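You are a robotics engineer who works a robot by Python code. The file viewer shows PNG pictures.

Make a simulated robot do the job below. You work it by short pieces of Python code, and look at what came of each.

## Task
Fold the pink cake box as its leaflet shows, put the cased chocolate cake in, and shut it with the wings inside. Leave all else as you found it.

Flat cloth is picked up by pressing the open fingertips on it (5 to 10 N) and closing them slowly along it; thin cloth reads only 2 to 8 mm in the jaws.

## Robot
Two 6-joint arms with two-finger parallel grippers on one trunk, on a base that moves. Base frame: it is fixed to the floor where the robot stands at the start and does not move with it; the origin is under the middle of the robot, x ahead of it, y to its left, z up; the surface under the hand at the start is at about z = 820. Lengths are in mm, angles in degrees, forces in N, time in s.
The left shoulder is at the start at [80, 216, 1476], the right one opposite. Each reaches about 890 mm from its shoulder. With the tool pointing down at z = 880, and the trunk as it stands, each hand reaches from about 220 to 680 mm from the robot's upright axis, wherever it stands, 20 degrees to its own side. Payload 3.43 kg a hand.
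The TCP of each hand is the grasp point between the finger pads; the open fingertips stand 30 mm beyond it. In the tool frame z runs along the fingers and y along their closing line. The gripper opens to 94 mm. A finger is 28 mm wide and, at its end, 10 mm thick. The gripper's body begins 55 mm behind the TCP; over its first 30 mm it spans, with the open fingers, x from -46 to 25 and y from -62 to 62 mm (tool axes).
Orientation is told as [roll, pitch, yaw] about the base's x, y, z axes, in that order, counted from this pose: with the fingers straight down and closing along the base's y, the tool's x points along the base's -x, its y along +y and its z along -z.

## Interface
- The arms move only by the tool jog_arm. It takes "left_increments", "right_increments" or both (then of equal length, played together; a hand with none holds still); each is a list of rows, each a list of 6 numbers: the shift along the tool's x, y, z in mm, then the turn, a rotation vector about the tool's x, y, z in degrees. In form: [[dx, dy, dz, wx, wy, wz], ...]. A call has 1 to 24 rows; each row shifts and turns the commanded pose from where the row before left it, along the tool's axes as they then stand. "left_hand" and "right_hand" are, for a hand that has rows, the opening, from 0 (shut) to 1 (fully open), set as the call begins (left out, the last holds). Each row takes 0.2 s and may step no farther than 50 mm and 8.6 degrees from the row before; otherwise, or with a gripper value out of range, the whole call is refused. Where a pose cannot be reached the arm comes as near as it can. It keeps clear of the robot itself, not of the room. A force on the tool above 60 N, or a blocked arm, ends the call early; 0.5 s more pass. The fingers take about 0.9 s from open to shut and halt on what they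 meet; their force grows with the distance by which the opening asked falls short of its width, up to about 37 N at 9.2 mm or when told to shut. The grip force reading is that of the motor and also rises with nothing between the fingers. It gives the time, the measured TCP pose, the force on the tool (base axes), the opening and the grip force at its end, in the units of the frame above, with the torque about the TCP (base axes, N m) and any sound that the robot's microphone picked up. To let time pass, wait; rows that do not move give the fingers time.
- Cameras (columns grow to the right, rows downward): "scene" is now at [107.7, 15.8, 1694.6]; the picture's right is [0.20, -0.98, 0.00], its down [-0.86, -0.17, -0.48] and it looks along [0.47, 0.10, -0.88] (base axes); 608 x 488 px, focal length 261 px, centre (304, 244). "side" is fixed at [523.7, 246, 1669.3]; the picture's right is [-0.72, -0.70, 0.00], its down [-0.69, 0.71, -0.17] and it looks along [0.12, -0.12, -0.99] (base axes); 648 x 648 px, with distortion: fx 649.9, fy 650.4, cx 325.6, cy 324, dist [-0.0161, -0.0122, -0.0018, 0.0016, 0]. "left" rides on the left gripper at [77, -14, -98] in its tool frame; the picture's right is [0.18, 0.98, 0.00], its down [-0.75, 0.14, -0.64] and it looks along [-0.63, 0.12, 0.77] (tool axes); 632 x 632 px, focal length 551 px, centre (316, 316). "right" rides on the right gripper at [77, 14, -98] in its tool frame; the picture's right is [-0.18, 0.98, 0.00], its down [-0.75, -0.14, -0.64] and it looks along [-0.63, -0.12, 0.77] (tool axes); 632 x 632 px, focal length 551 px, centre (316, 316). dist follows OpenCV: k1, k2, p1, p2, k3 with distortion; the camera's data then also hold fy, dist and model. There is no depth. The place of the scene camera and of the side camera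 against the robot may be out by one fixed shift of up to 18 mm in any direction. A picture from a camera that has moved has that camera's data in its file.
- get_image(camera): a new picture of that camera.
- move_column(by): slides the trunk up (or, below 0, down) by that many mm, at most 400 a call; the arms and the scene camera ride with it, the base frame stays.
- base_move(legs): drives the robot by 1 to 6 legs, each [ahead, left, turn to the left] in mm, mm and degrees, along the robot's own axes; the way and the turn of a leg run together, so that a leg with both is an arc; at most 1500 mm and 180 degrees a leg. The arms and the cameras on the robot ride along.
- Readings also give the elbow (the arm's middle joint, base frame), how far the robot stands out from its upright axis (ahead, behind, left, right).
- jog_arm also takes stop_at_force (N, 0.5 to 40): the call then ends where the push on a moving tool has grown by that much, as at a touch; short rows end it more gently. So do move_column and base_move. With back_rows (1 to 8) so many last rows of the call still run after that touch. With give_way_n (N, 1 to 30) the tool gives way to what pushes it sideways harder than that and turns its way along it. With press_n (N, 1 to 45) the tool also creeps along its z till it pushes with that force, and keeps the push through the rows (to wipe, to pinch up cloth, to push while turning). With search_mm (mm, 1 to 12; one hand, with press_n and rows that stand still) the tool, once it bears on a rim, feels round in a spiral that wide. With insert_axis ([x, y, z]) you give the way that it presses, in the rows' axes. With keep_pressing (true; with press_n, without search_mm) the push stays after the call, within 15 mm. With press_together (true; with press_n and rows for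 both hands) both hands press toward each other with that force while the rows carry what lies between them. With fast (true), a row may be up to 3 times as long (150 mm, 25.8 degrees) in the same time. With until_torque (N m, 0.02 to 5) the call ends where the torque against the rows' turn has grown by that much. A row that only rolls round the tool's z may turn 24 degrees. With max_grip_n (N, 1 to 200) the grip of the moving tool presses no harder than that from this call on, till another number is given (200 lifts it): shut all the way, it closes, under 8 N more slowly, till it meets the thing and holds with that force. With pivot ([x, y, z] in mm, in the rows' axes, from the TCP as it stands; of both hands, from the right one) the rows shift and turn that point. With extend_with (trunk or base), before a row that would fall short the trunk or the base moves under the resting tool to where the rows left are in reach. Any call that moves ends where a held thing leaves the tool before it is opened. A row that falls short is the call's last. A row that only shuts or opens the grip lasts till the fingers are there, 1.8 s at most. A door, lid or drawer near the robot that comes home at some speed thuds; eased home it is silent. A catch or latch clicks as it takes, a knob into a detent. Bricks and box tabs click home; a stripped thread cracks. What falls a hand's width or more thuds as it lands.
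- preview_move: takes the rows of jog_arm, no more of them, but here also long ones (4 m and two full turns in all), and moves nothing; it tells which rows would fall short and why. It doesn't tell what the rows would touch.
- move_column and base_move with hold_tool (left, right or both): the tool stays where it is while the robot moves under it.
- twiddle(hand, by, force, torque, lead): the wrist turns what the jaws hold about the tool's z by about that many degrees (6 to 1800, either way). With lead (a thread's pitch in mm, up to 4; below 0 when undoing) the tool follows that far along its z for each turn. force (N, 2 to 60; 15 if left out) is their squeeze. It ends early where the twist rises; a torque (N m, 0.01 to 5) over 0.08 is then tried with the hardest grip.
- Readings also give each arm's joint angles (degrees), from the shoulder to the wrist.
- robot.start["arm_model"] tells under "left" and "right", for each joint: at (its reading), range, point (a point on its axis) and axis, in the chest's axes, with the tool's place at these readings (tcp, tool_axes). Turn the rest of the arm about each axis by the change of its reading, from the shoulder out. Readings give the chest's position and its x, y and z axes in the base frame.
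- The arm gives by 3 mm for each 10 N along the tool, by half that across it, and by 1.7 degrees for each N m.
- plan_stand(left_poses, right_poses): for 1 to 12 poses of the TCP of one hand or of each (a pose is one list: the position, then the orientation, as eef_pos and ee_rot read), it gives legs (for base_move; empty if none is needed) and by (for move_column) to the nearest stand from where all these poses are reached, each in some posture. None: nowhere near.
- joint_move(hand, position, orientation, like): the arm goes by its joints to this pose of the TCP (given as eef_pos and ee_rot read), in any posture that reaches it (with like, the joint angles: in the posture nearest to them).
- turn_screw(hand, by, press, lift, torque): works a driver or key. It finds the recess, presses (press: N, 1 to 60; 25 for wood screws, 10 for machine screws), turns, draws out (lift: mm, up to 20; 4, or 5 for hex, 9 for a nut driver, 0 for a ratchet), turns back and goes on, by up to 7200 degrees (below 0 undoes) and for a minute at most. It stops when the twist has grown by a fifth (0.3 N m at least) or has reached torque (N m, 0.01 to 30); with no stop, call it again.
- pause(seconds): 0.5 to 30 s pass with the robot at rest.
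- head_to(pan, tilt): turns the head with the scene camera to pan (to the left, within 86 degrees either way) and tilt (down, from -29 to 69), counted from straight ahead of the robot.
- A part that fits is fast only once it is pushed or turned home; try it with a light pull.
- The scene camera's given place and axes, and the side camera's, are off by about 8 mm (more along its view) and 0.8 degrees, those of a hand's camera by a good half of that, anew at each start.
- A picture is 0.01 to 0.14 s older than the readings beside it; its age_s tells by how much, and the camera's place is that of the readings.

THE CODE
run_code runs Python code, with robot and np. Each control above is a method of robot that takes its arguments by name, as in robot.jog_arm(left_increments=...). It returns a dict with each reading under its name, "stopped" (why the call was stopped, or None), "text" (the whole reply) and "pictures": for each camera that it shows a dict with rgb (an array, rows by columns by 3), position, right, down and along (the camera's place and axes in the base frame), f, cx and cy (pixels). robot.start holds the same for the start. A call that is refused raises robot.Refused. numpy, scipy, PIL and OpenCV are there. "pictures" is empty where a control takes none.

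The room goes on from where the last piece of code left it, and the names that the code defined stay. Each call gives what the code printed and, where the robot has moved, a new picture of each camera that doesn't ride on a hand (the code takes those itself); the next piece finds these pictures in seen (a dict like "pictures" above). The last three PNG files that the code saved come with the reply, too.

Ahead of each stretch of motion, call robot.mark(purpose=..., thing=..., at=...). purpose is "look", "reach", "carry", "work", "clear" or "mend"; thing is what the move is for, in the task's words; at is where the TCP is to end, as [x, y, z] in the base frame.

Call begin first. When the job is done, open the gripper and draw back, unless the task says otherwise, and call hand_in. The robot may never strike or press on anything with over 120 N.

Request:
begin()

```text
The code runs in /workdir/runs/start0.
clock: 0.0
left_eef_pos: [437.2, 374.1, 1011.2]
left_ee_rot: [0.0, -0.1, 0.0]
left_force: [1.0, 0.4, 0.6]
left_torque: [-0.03, 0.01, 0.02]
left_opening: 93.8
left_grip_force: 0.1
left_joint angles: [23.9, 7.9, 0.0, 106.1, 0.0, -114.0, -23.9]
left_elbow: [158.0, 250.6, 1121.8]
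right_eef_pos: [531.5, 23.4, 995.3]
right_ee_rot: [0.0, 0.0, 0.0]
right_force: [-0.6, -0.5, 0.4]
right_torque: [-0.02, 0.0, 0.0]
right_opening: 94.3
right_grip_force: 0.1
right_joint angles: [-27.9, 26.0, 0.0, 76.8, 0.0, -102.8, 27.9]
right_elbow: [250.8, -127.5, 1165.8]
trunk travel left (down, up): [-807.0, 33.0]
robot x, y, heading: [1.6, 1.1, 0.1]
stands out: [582.0, 332.0, 436.0, 310.0]
chest position: [0.0, 0.1, 1475.0]
chest axes: [[1.0, 0.0, -0.0002], [0.0, 1.0, -0.0001], [0.0002, 0.0001, 1.0]]
head pan, tilt: [11.5, 61.3]
at 0 s; pictures: scene, side
```

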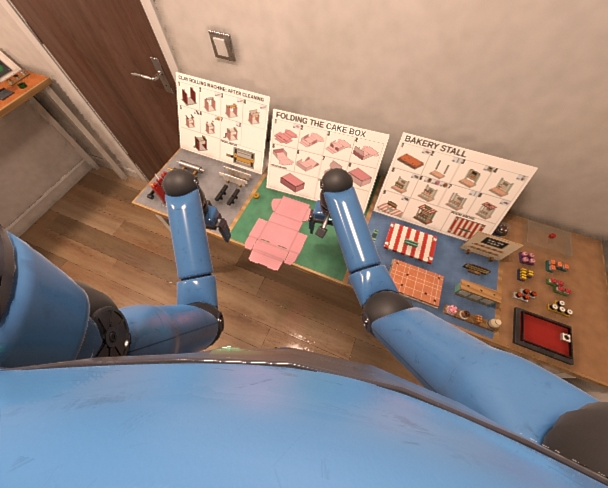

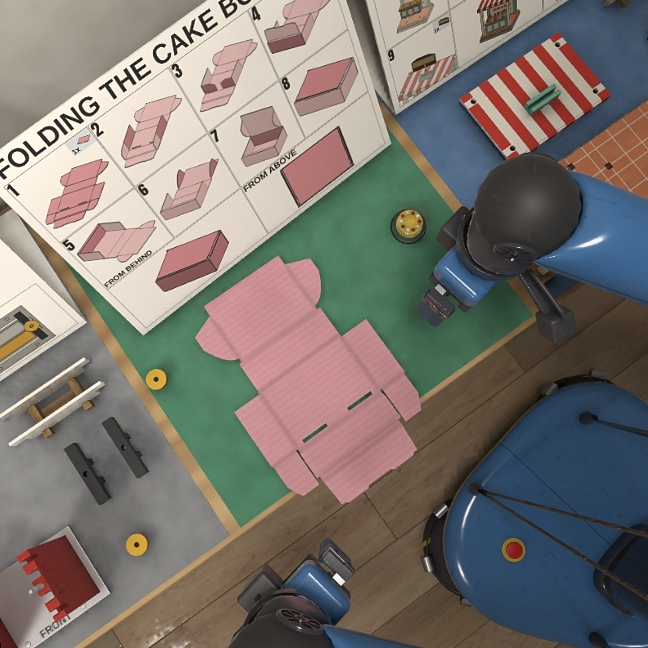

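```python
import cv2, json
from PIL import Image
print(robot.start.keys())
pics={}
for c in ['scene','side','left','right']:
    r=robot.get_image(camera=c)
    p=r['pictures'][c]; pics[c]=p
    print(c,{k:(v if k!='rgb' else v.shape) for k,v in p.items()})
def save(img,name,scale=1,crop=None):
    if crop is not None:
        x0,y0,x1,y1=crop; img=img[y0:y1,x0:x1]
    if scale!=1: img=cv2.resize(img,None,fx=scale,fy=scale,interpolation=cv2.INTER_CUBIC)
    Image.fromarray(img).save(name)
save(pics['side']['rgb'],'a.png',3,(0,0,420,340))
save(np.hstack([pics['left']['rgb'],pics['right']['rgb']]),'b.png')
save(pics['scene']['rgb'],'c.png',6,(230,100,400,290))
print(robot.start['arm_model'])
```

```text
dict_keys(['stopped', 'text', 'clock', 'left_eef_pos', 'left_ee_rot', 'left_force', 'left_torque', 'left_opening', 'left_grip_force', 'left_joint angles', 'left_elbow', 'right_eef_pos', 'right_ee_rot', 'right_force', 'right_torque', 'right_opening', 'right_grip_force', 'right_joint angles', 'right_elbow', 'trunk travel left (down, up)', 'robot x, y, heading', 'stands out', 'chest position', 'chest axes', 'head pan, tilt', 'pictures', 'arm_model'])
scene {'position': array([ 107.7,   15.8, 1694.6]), 'right': array([ 0.1989, -0.98  ,  0.    ]), 'down': array([-0.8594, -0.1744, -0.4806]), 'along': array([ 0.471 ,  0.0955, -0.877 ]), 'f': 261.1, 'cx': 304.0, 'cy': 244.0, 'age_s': 0.053, 'rgb': (488, 608, 3)}
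side {'position': array([ 523.7,  246. , 1669.3]), 'right': array([-0.7187, -0.6953,  0.    ]), 'down': array([-0.6854,  0.7085, -0.1679]), 'along': array([ 0.1167, -0.1207, -0.9858]), 'f': 649.9, 'cx': 325.6, 'cy': 324.0, 'fy': 650.4, 'dist': array([-0.0161, -0.0122, -0.0018,  0.0016,  0.    ]), 'model': 'radial', 'age_s': 0.053, 'rgb': (648, 648, 3)}
left {'position': array([ 361.4,  360.8, 1109.1]), 'right': array([-0.1835,  0.9831,  0.    ]), 'down': array([0.753 , 0.1405, 0.6429]), 'along': array([ 0.632 ,  0.118 , -0.7659]), 'f': 551.3, 'cx': 316.0, 'cy': 316.0, 'age_s': 0.05, 'rgb': (632, 632, 3)}
right {'position': array([ 452.9,   37.4, 1093.1]), 'right': array([0.1853, 0.9827, 0.    ]), 'down': array([ 0.7546, -0.1423,  0.6406]), 'along': array([ 0.6295, -0.1187, -0.7679]), 'f': 551.3, 'cx': 316.0, 'cy': 316.0, 'age_s': 0.032, 'rgb': (632, 632, 3)}
{'left': {'at': [23.87, 7.91, 0.0, 106.12, 0.0, -114.03, -23.86], 'range': [[-107.0, 107.0], [-66.0, 124.0], [0.0, 0.0], [2.0, 147.0], [-164.0, 164.0], [-115.0, 115.0], [-172.0, 172.0]], 'point': [[79.6, 215.5, 102.1], [79.7, 215.5, 0.2], [93.4, 221.6, -107.4], [158.9, 250.6, -353.6], [257.5, 294.2, -346.0], [437.9, 374.0, -258.0], [437.9, 374.0, -328.0]], 'axis': [[-0.0002, -0.0001, 1.0], [0.4046, -0.9145, 0.0], [0.0, 0.0, 0.0], [0.4046, -0.9145, 0.0], [-0.8351, -0.3695, -0.4075], [0.4046, -0.9145, 0.0001], [-0.0003, -0.0001, 1.0]], 'slides': [False, False, False, False, False, False, False], 'tcp': [437.9, 374.0, -463.0], 'tool_axes': [[-1.0, -0.0002, -0.0003], [-0.0002, 1.0, 0.0001], [0.0003, 0.0001, -1.0]]}, 'right': {'at': [-27.94, 26.03, 0.0, 76.8, 0.0, -102.84, 27.94], 'range': [[-107.0, 107.0], [-66.0, 124.0], [0.0, 0.0], [2.0, 147.0], [-164.0, 164.0], [-115.0, 115.0], [-172.0, 172.0]], 'point': [[79.6, -215.8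, 102.1], [79.7, -215.8, 0.2], [121.8, -193.4, -97.5], [249.6, -125.6, -309.2], [344.4, -75.3, -322.6], [530.4, 23.3, -274.6], [530.4, 23.3, -344.6]], 'axis': [[0.0002, 0.0001, -1.0], [0.4686, -0.8834, 0.0], [0.0, 0.0, 0.0], [0.4686, -0.8834, 0.0], [0.8613, 0.4569, 0.2224], [0.4686, -0.8834, 0.0001], [0.0003, 0.0, -1.0]], 'slides': [False, False, False, False, False, False, False], 'tcp': [530.5, 23.3, -479.6], 'tool_axes': [[-1.0, -0.0001, -0.0003], [-0.0001, 1.0, 0.0], [0.0003, 0.0, -1.0]]}}
at 0 s; pictures: a.png, b.png, c.png
```

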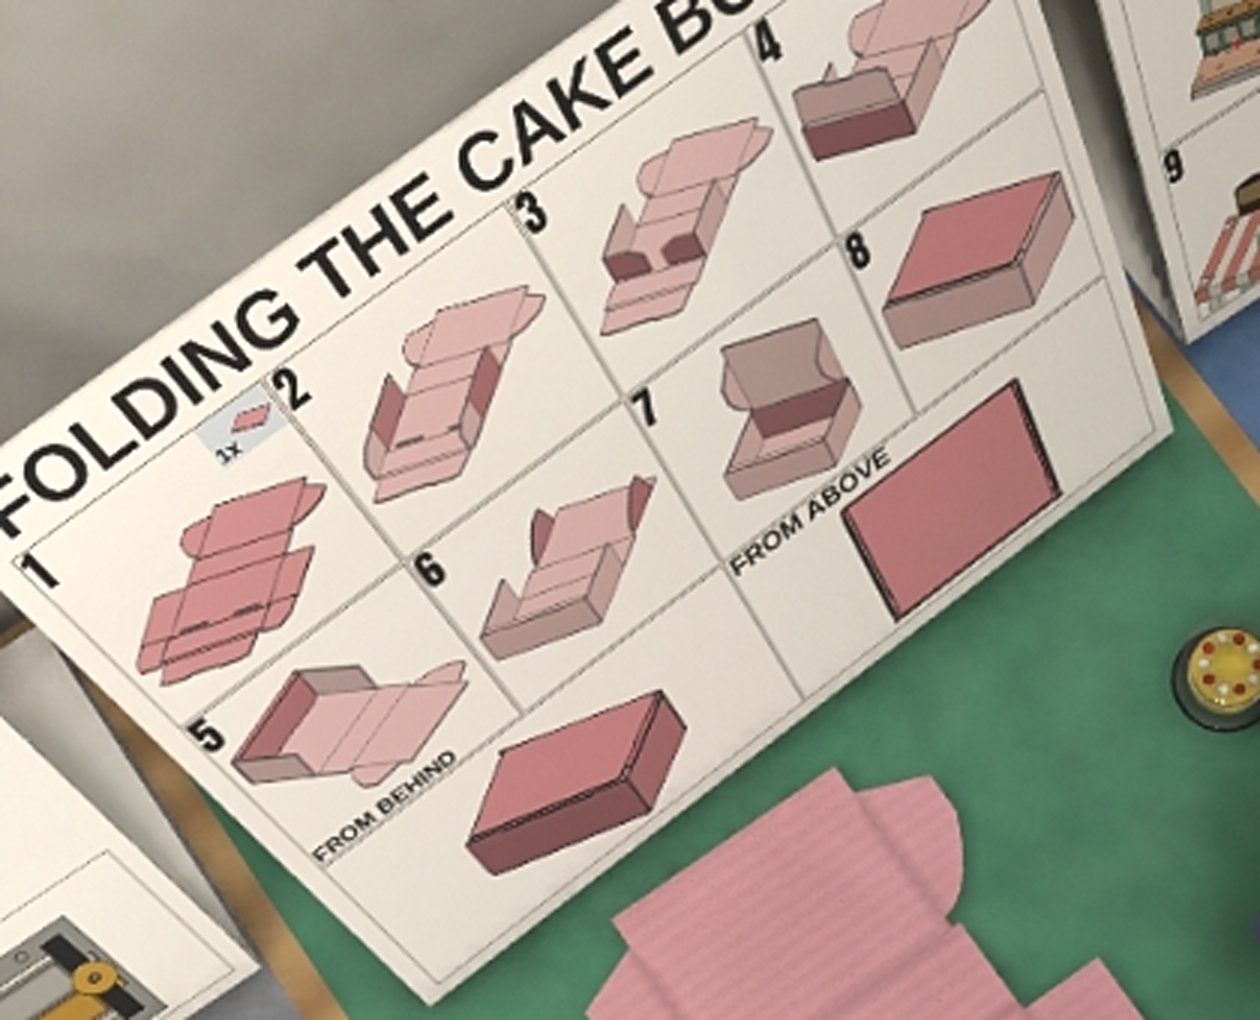

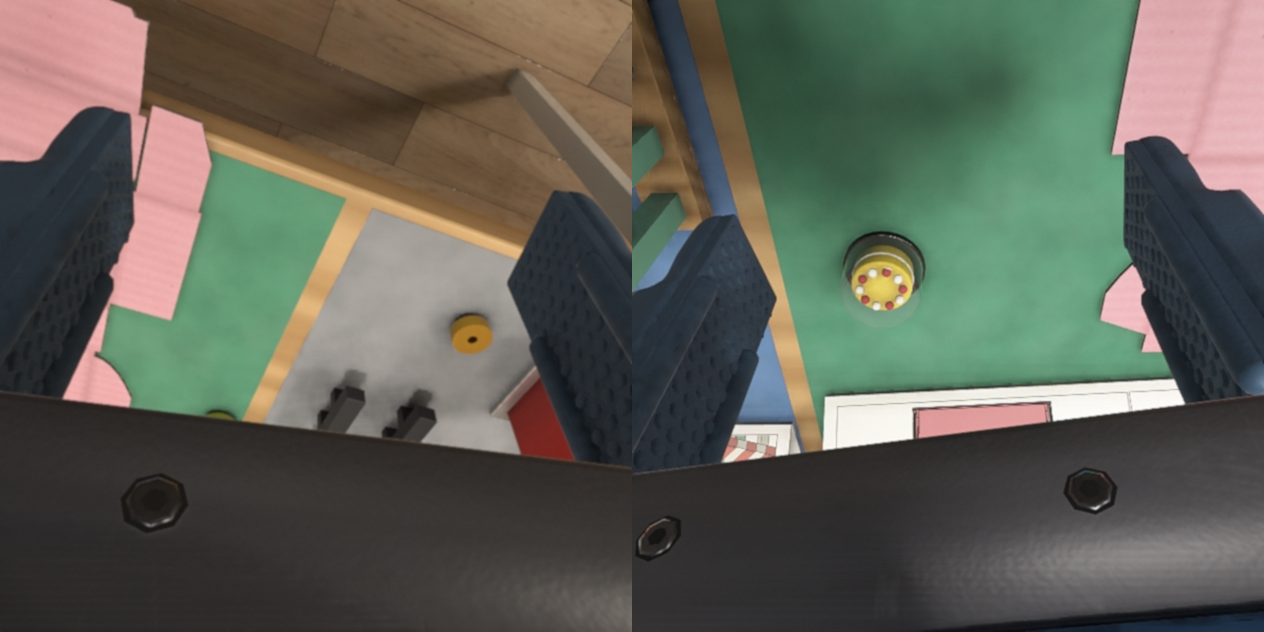

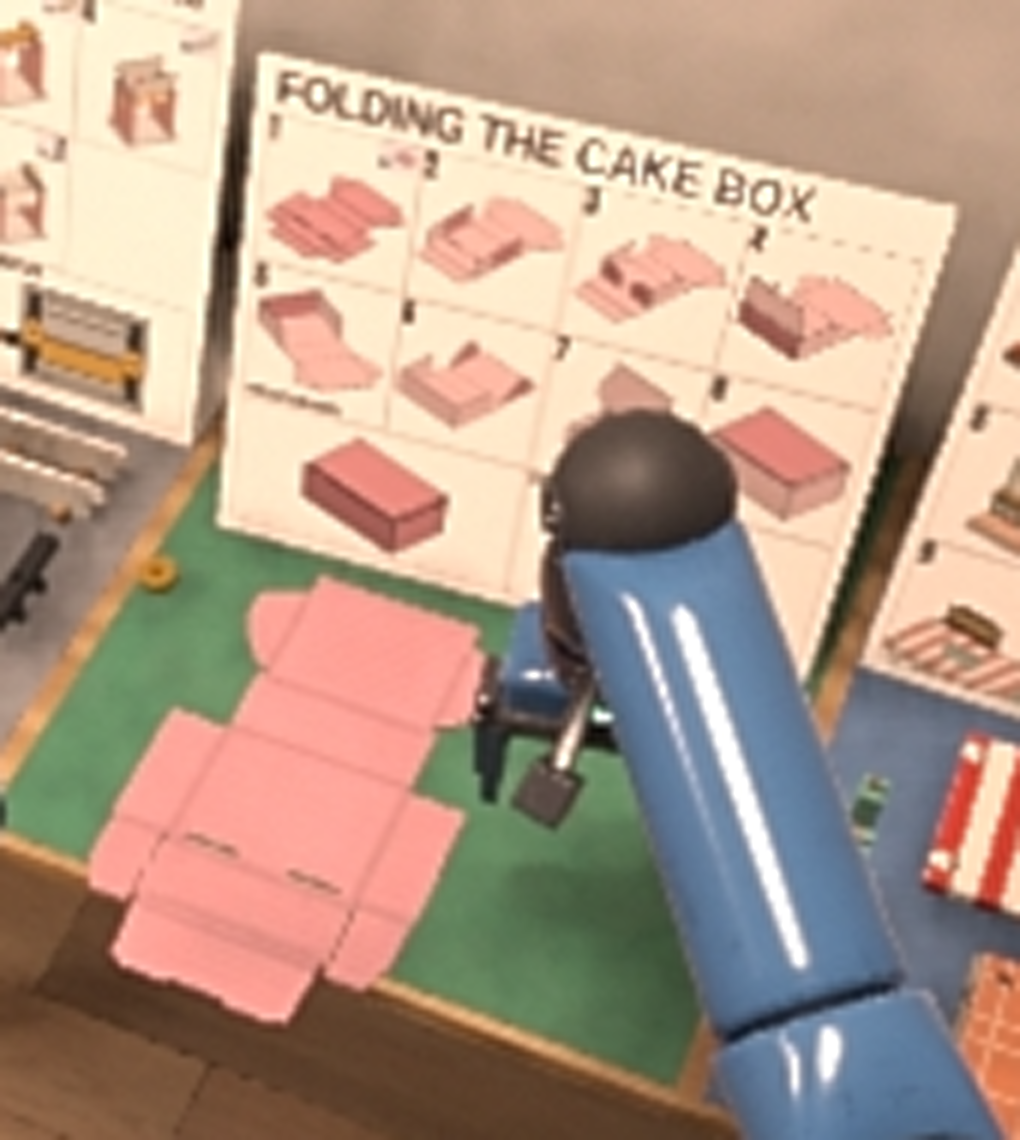

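```python
def proj(p,P):
    P=np.asarray(P,float); d=P-p['position']
    x=d@p['right']; y=d@p['down']; z=d@p['along']
    x=x/z; y=y/z
    if 'dist' in p:
        k1,k2,p1,p2,k3=p['dist']; r2=x*x+y*y; k=1+k1*r2+k2*r2*r2+k3*r2**3
        x,y=x*k+2*p1*x*y+p2*(r2+2*x*x), y*k+p1*(r2+2*y*y)+2*p2*x*y
    return np.stack([p['f']*x+p['cx'],p.get('fy',p['f'])*y+p['cy']],-1)
def ray(p,uv):
    uv=np.asarray(uv,float)
    if 'dist' in p:
        K=np.array([[p['f'],0,p['cx']],[0,p['fy'],p['cy']],[0,0,1]])
        x,y=cv2.undistortPoints(uv.reshape(1,1,2),K,np.array(p['dist'])).ravel()
    else:
        x=(uv[0]-p['cx'])/p['f']; y=(uv[1]-p['cy'])/p['f']
    d=x*p['right']+y*p['down']+p['along']; return d/np.linalg.norm(d)
def onz(p,uv,z):
    d=ray(p,uv); return p['position']+d*(z-p['position'][2])/d[2]
def ortho(p,z,x0,x1,y0,y1,s=2):
    # up = +x, left=+y
    xs=np.arange(x1,x0,-1/s); ys=np.arange(y1,y0,-1/s)
    X,Y=np.meshgrid(xs,ys,indexing='ij')
    uv=proj(p,np.stack([X,Y,np.full_like(X,z)],-1)).astype(np.float32)
    return cv2.remap(p['rgb'],uv[...,0],uv[...,1],cv2.INTER_CUBIC)
def avg(c,n=6):
    ims=[]
    for i in range(n):
        p=robot.get_image(camera=c)['pictures'][c]; ims.append(p['rgb'].astype(np.float32))
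    p=dict(p); p['rgb']=np.clip(np.mean(ims,0),0,255).astype(np.uint8); return p
for c in ['scene','side','left','right']: pics[c]=avg(c)
pics0=dict(pics)
def grid(img,x0,x1,y0,y1,s,step=50):
    img=img.copy()
    for x in range(int(np.ceil(x0/step))*step,int(x1),step):
        r=int((x1-x)*s); cv2.line(img,(0,r),(img.shape[1],r),(255,255,0),1); cv2.putText(img,str(x),(2,r-2),0,0.45,(255,255,255),1)
    for y in range(int(np.ceil(y0/step))*step,int(y1),step):
        c=int((y1-y)*s); cv2.line(img,(c,0),(c,img.shape[0]),(255,255,0),1); cv2.putText(img,str(y),(c+2,12),0,0.45,(255,255,255),1)
    return img
save(grid(ortho(pics['side'],820,380,820,-150,400,2.2),380,820,-150,400,2.2),'a.png')
save(pics['scene']['rgb'],'b.png',5,(350,190,608,390))
save(pics['right']['rgb'],'c.png',6,(180,200,330,350))
```

```text
at 0 s; pictures: a.png, b.png, c.png
```

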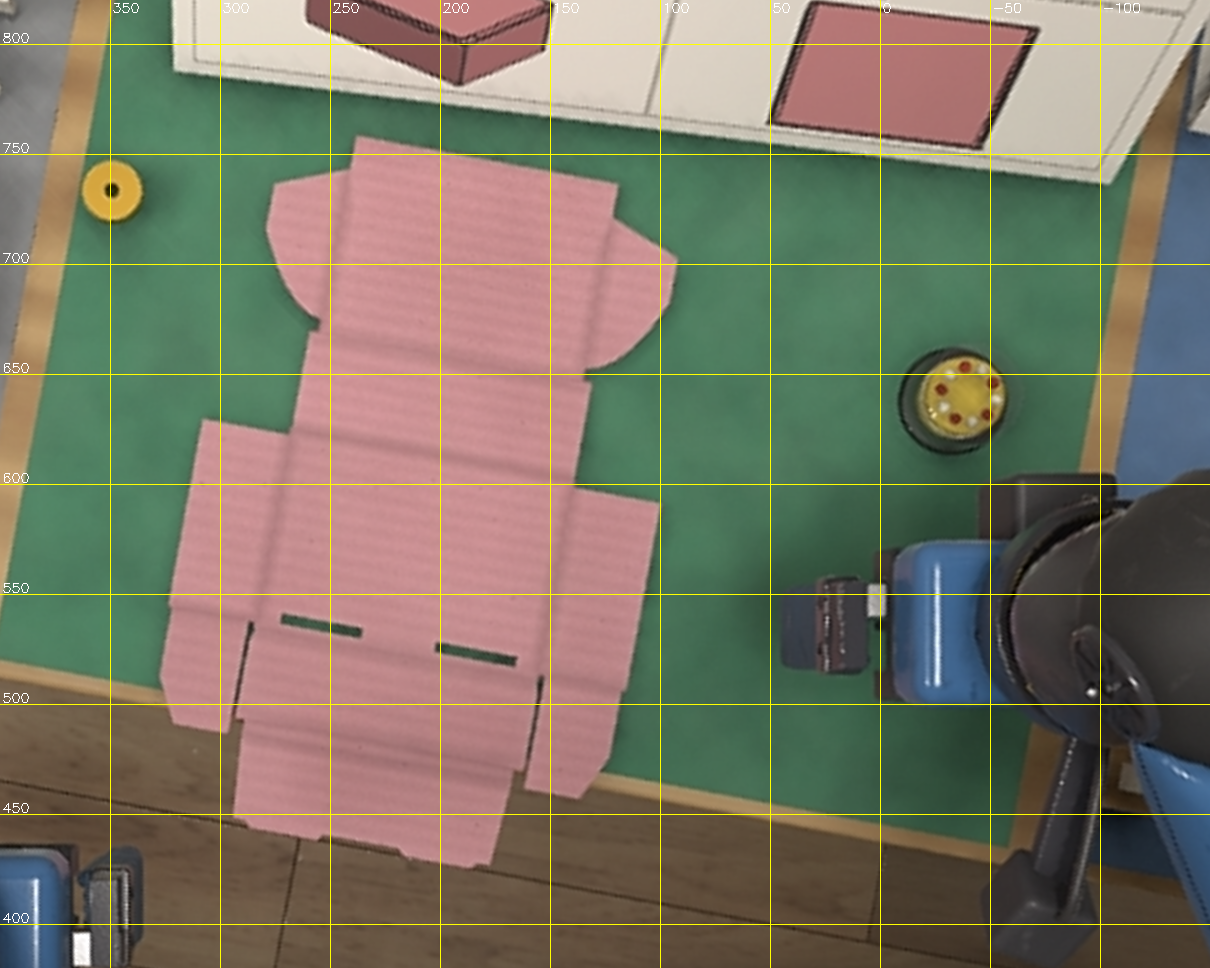

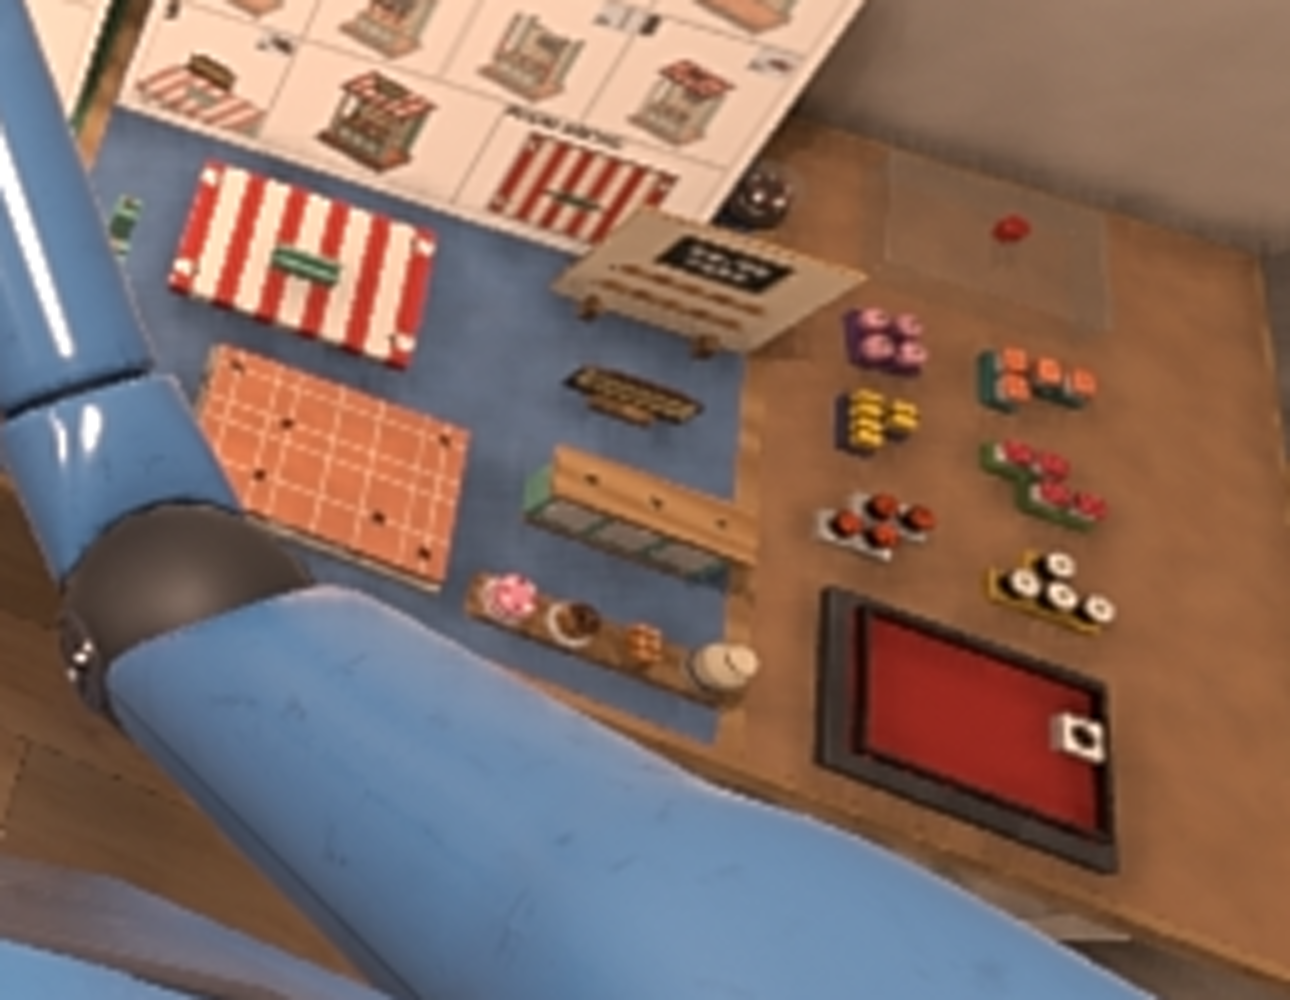

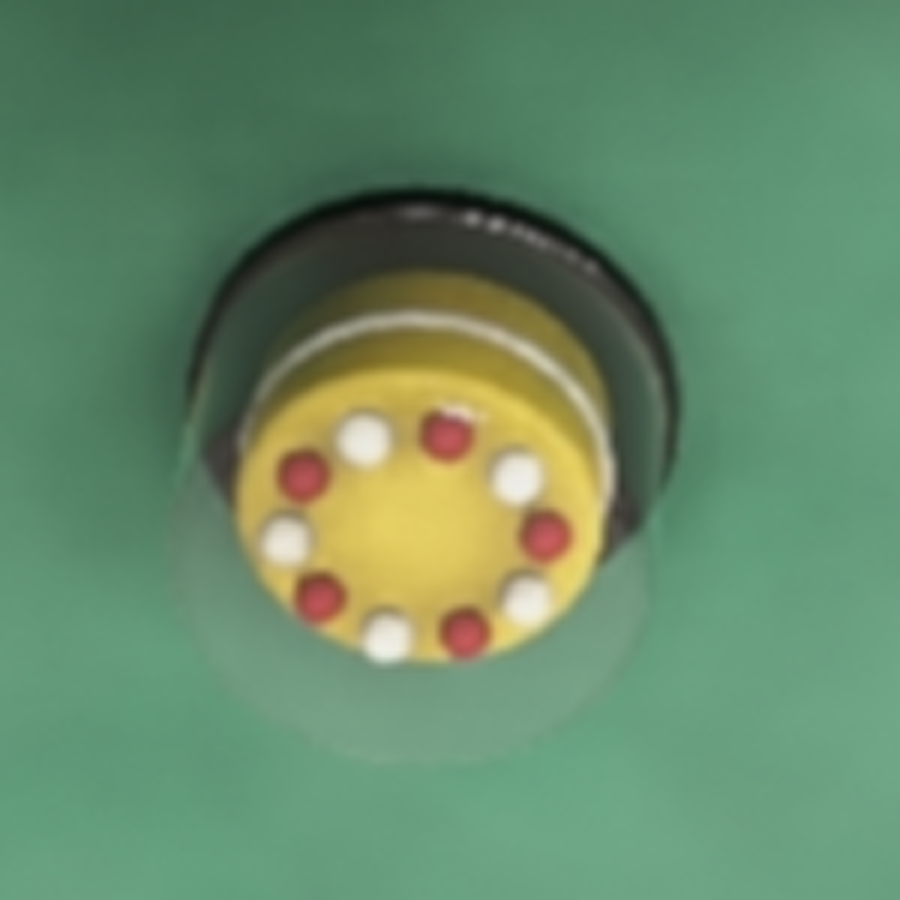

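```python
save(pics['scene']['rgb'],'a.png',14,(470,200,540,265))
print(onz(pics['scene'],(501,232),820))
for uv in [(403,131),(535,163),(494,233),(374,209),(462,246),(523,244),(500,260),(133,202),(337,279),(590,385),(600,243)]:
    print(uv,onz(pics['scene'],uv,820).round())
# leaflet rectification
s=pics['side']
BL=onz(s,(143,334),820); BR=onz(s,(390.5,143),820); print(BL,BR)
e=(BR-BL)/np.linalg.norm(BR-BL); n=np.array([-e[1],e[0],0]); print(e,n)
sc=pics['scene']
print(onz(sc,(266.3,187),820))
d=ray(sc,(273.3,108.5)); t=((BL-sc['position'])@e)/(d@e); TL=sc['position']+d*t; print(TL)
up=(TL-BL); H=np.linalg.norm(up); up/=H; print(up,H)
W=np.linalg.norm(BR-BL); k=3
U,V=np.meshgrid(np.arange(0,W,1/k),np.arange(H,0,-1/k))
uv=proj(s,BL+U[...,None]*e+V[...,None]*up).astype(np.float32)
save(cv2.remap(s['rgb'],uv[...,0],uv[...,1],cv2.INTER_CUBIC),'b.png')
save(pics['scene']['rgb'],'c.png',2)
```

```text
[ 783.480059   -634.73913062  820.        ]
(403, 131) [1308. -246.  820.]
(535, 163) [1205. -846.  820.]
(494, 233) [ 773. -607.  820.]
(374, 209) [ 796. -139.  820.]
(462, 246) [ 688. -480.  820.]
(523, 244) [ 744. -709.  820.]
(500, 260) [ 655. -612.  820.]
(133, 202) [632. 853. 820.]
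(337, 279) [462. -32. 820.]
(590, 385) [ 281. -809.  820.]
(600, 243) [ 807. -998.  820.]
[788.80679602 320.08404943 820.        ] [ 736.84828506 -104.12416564  820.        ]
[-0.12157496 -0.99258225  0.        ] [ 0.99258225 -0.12157496  0.        ]
[821.23269426 327.39895933 820.        ]
[ 951.30906091  300.18020172 1102.12481021]
[ 0.49818837 -0.06101986  0.86491903] 326.18638504434404
at 0 s; pictures: a.png, b.png, c.png
```

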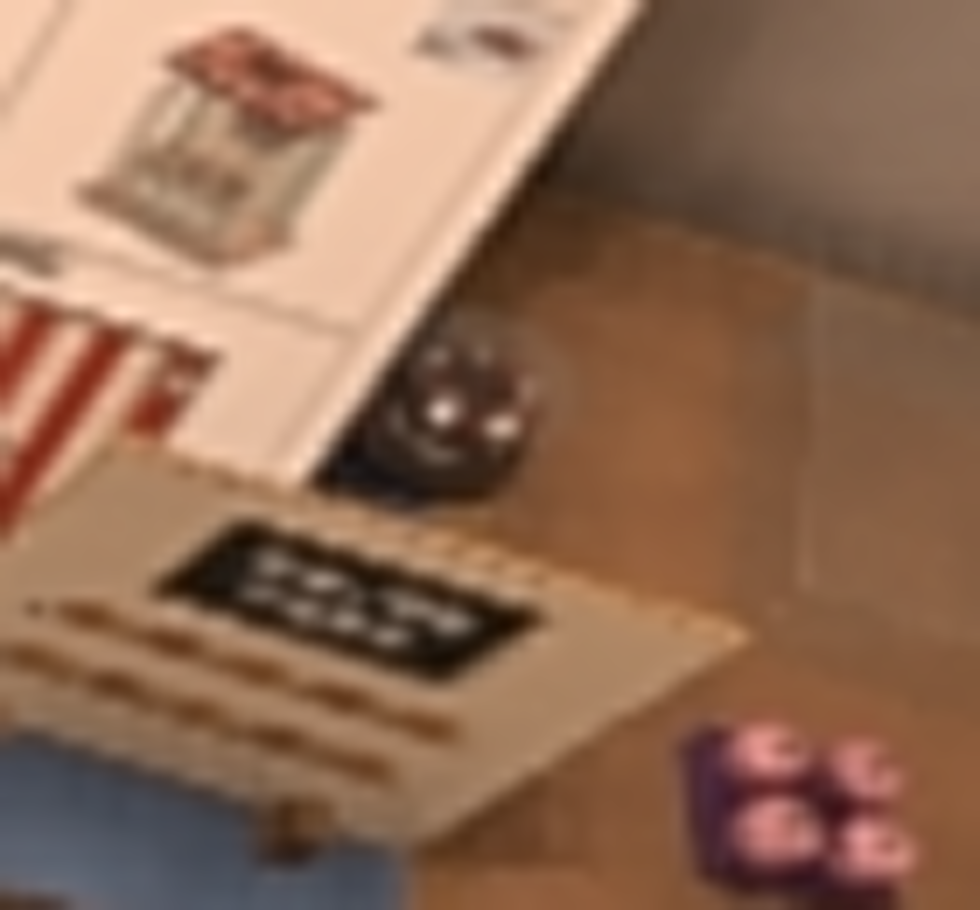

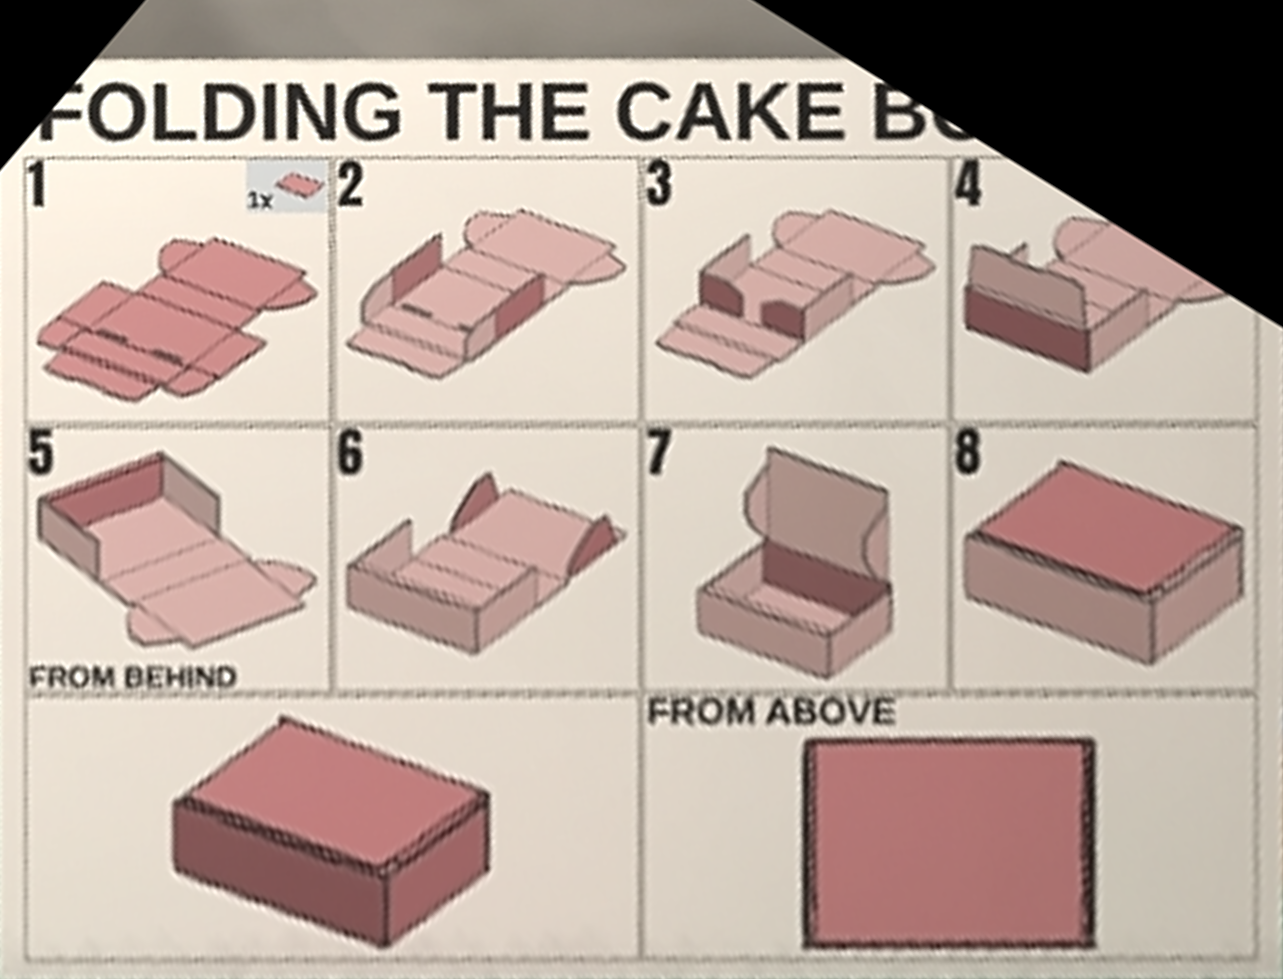

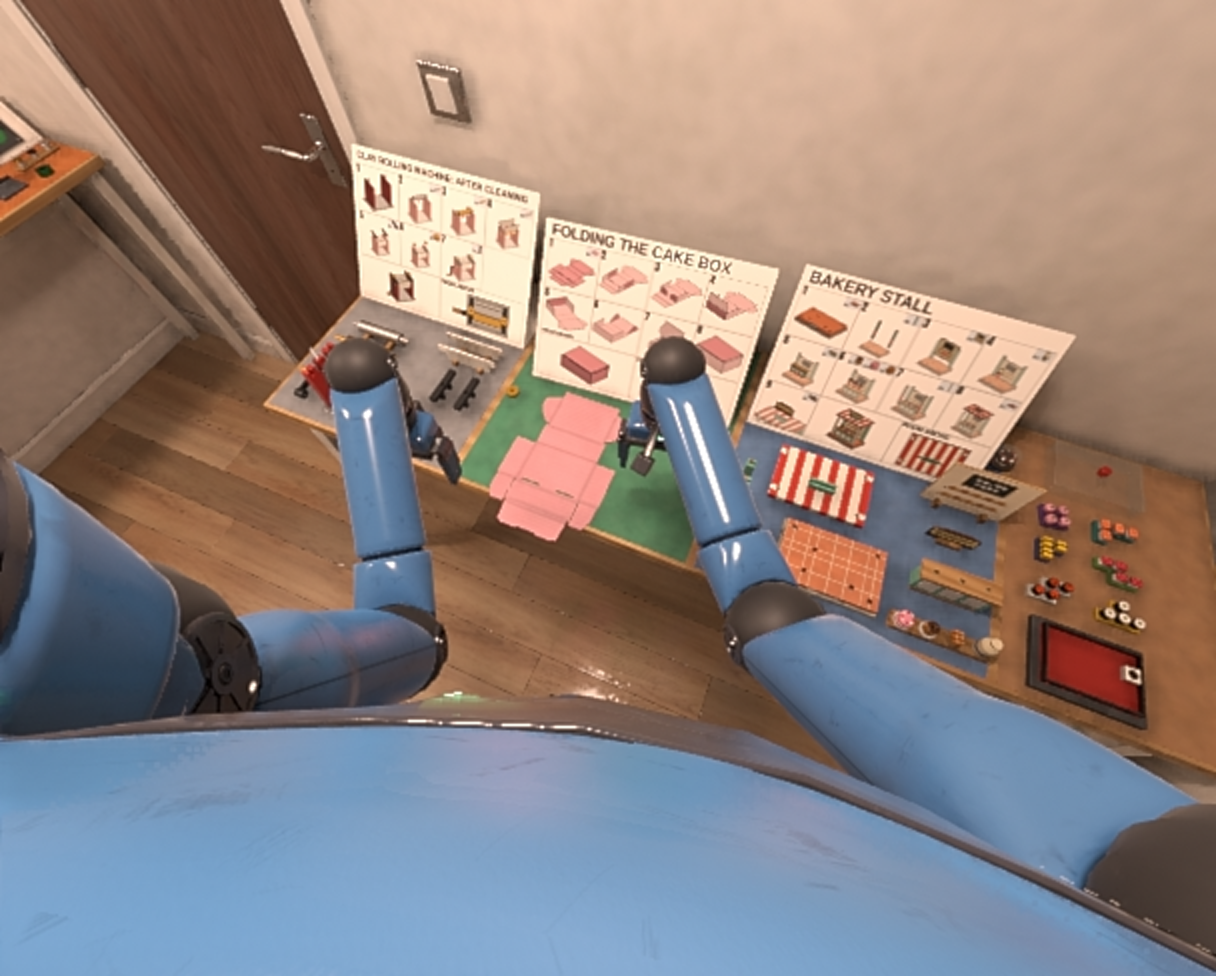

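```python
save(pics['left']['rgb'],'a.png',3,(0,0,400,430))
save(pics['right']['rgb'],'b.png',3,(380,0,632,430))
save(pics['side']['rgb'],'c.png',5,(185,245,435,510))
```

```text
at 0 s; pictures: a.png, b.png, c.png
```

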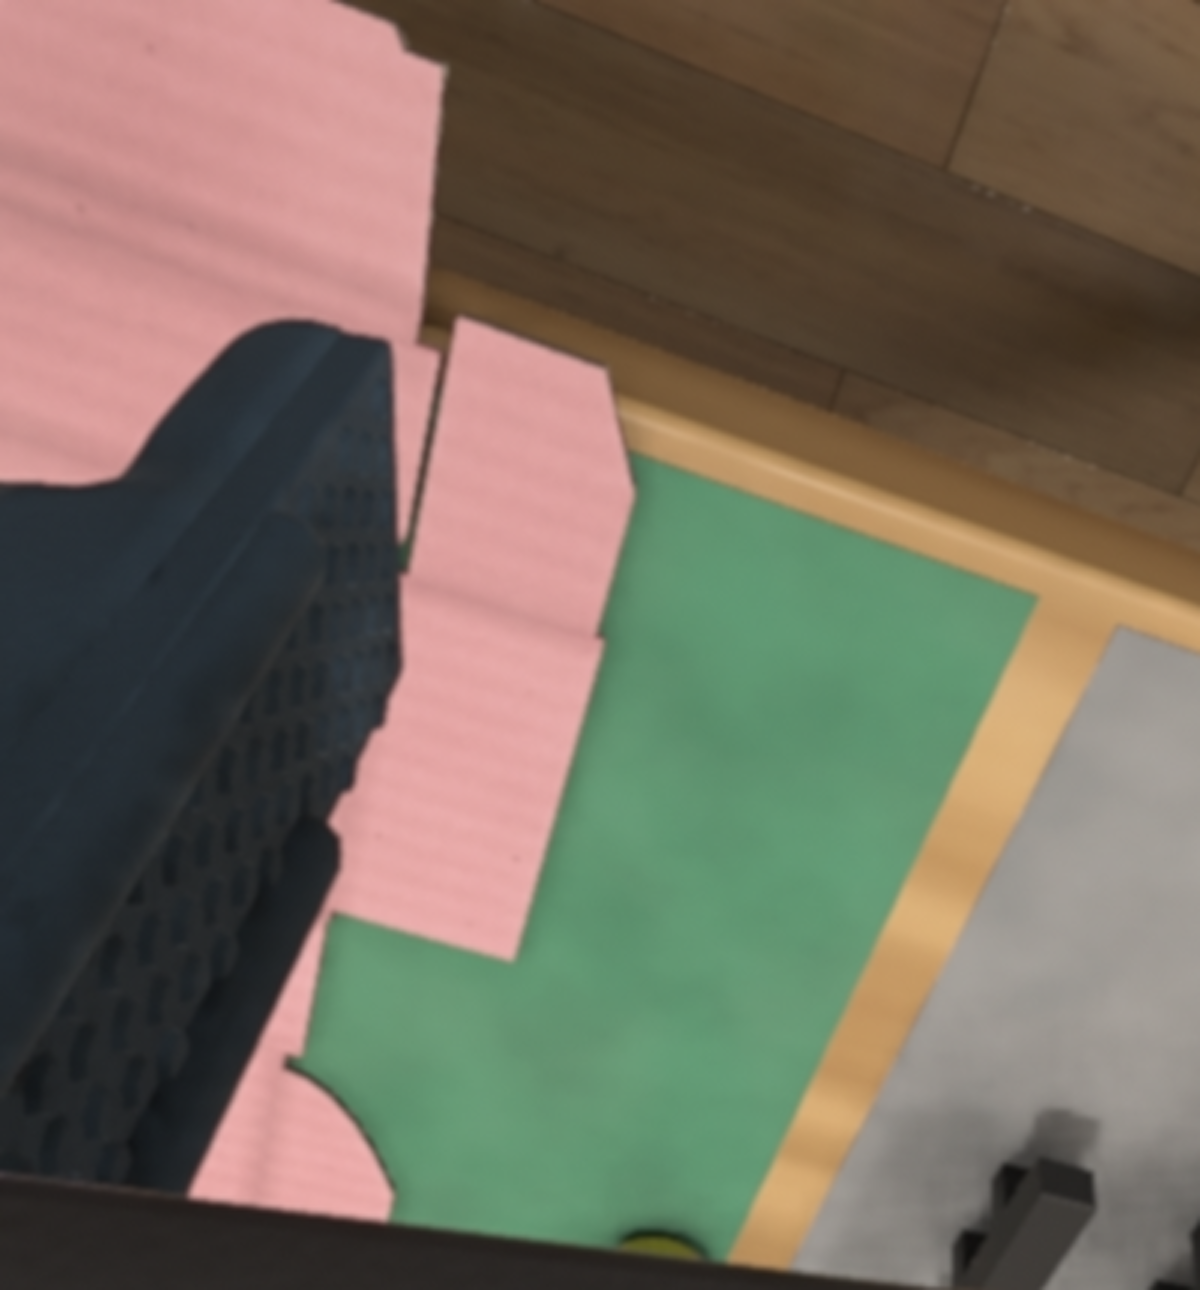

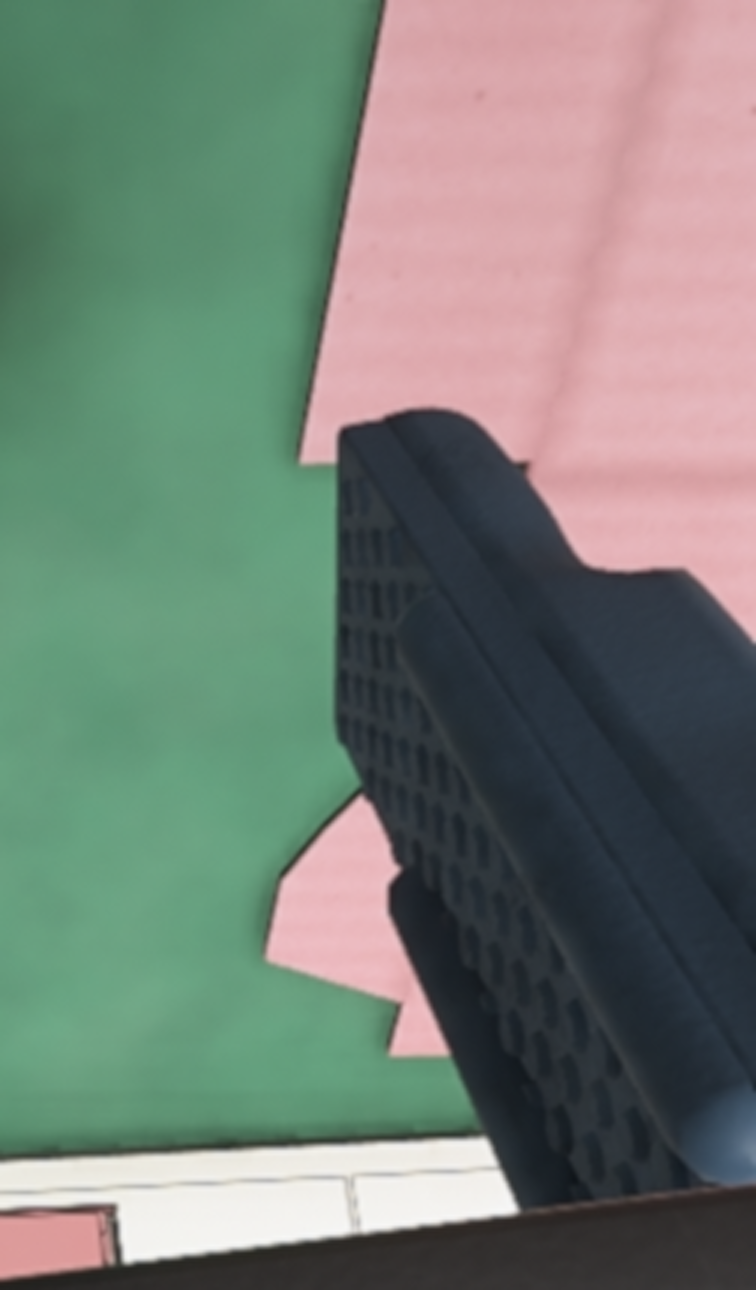

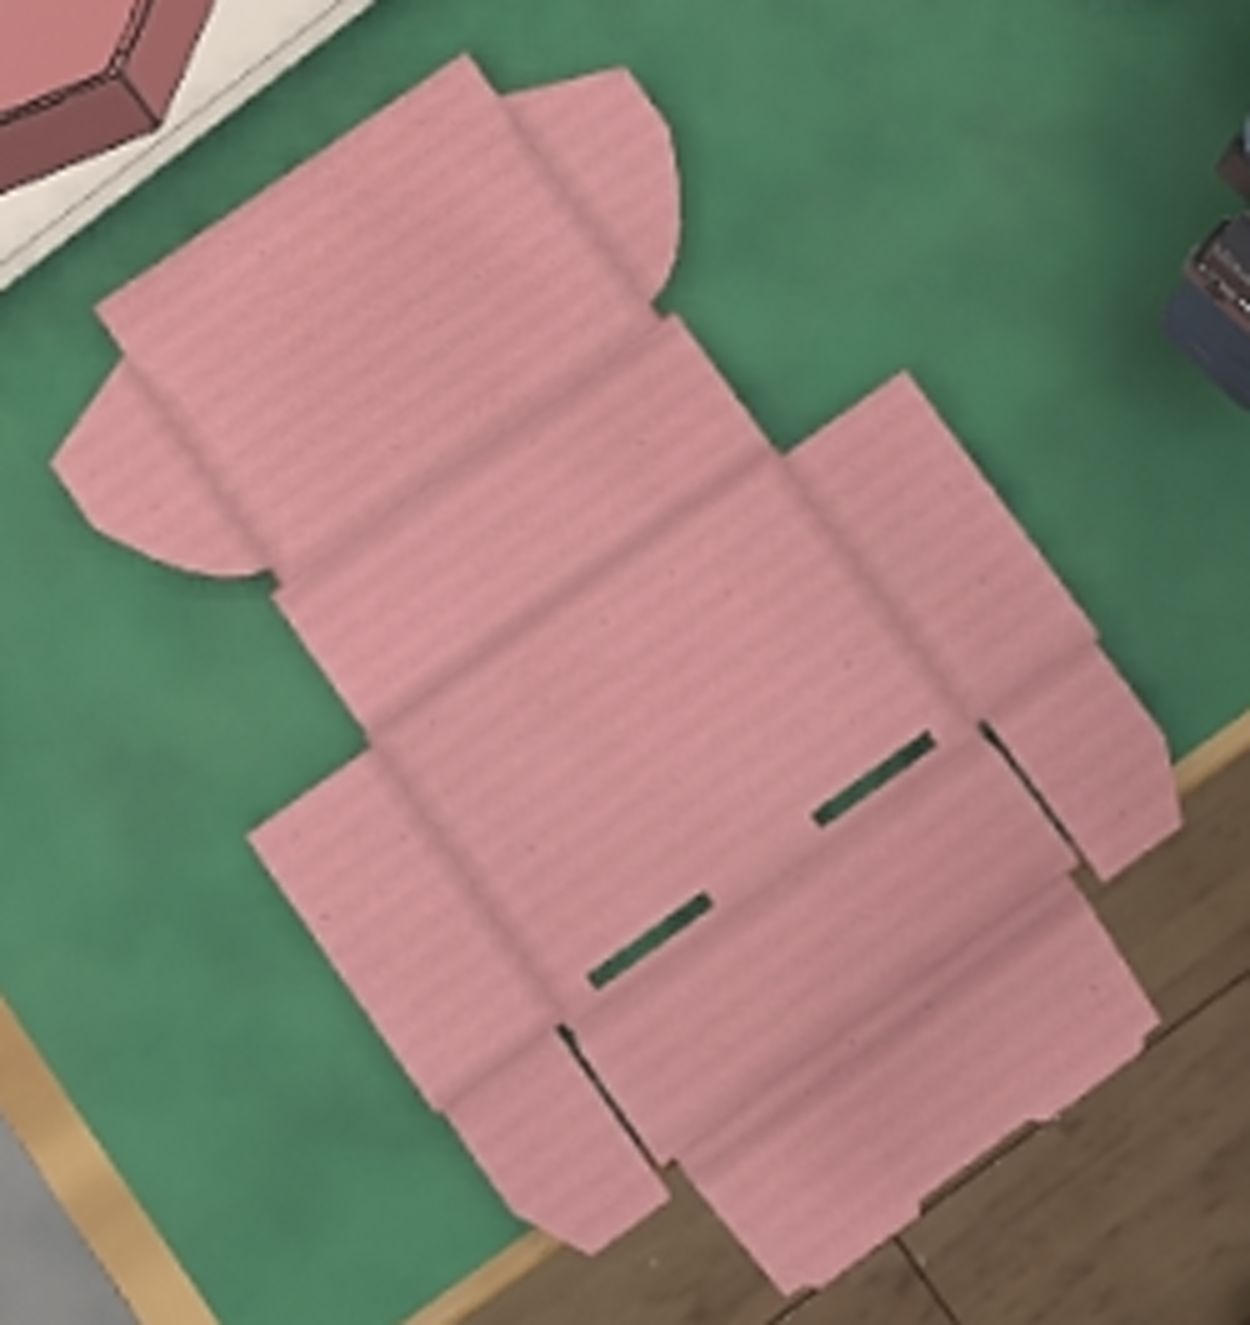

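```python
from scipy.spatial.transform import Rotation as Rot
R0=np.diag([-1.,1,-1])
def RfromE(e): return Rot.from_euler('xyz',e,degrees=True).as_matrix()@R0
def EfromR(R): return Rot.from_matrix(R@R0.T).as_euler('xyz',degrees=True)
st=robot.start
ims=[]
for h in ['left','right']:
    p=pics[h]; P=np.array(st[h+'_eef_pos']); R=RfromE(st[h+'_ee_rot'])
    print(h,R.T@(p['position']-P),R.T@p['right'],R.T@p['down'],R.T@p['along'])
    im=cv2.resize(np.clip((p['rgb']/255.)**0.55*255,0,255).astype(np.uint8),None,fx=2,fy=2,interpolation=cv2.INTER_CUBIC)
    for sy in [-1,1]:
        for x in [-14,14]:
            for z in [30,20,10,0,-10,-20,-30]:
                uv=proj(p,P+R@np.array([x,sy*47,z]))*2
                cv2.circle(im,tuple(uv.astype(int)),3,(255,0,0),-1)
    save(im[:1000],h[0]+'.png')
p=pics['side']
im=cv2.resize(np.clip((p['rgb']/255.)**0.6*255,0,255).astype(np.uint8),None,fx=5,fy=5,interpolation=cv2.INTER_CUBIC)
for h in ['left','right']:
    P=np.array(st[h+'_eef_pos']); R=RfromE(st[h+'_ee_rot'])
    for sy in [-1,1]:
        for x in [-14,14]:
            for z in [30,0,-55]:
                uv=proj(p,P+R@np.array([x,sy*57,z]))*5
                cv2.circle(im,tuple(uv.astype(int)),3,(255,0,0),-1)
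save(np.hstack([im[2540:3240,1100:1900],im[1000:1700,2000:2900]]),'a.png')
```

```text
left [ 75.6290169  -13.3        -98.03214678] [ 1.83499721e-01  9.83100000e-01 -3.20267755e-04] [-0.75412092  0.1405     -0.64158479] [-0.63066229  0.118       0.76700188]
right [ 78.6  14.  -97.8] [-0.1853  0.9827  0.    ] [-0.7546 -0.1423 -0.6406] [-0.6295 -0.1187  0.7679]
at 0 s; pictures: l.png, r.png, a.png
```

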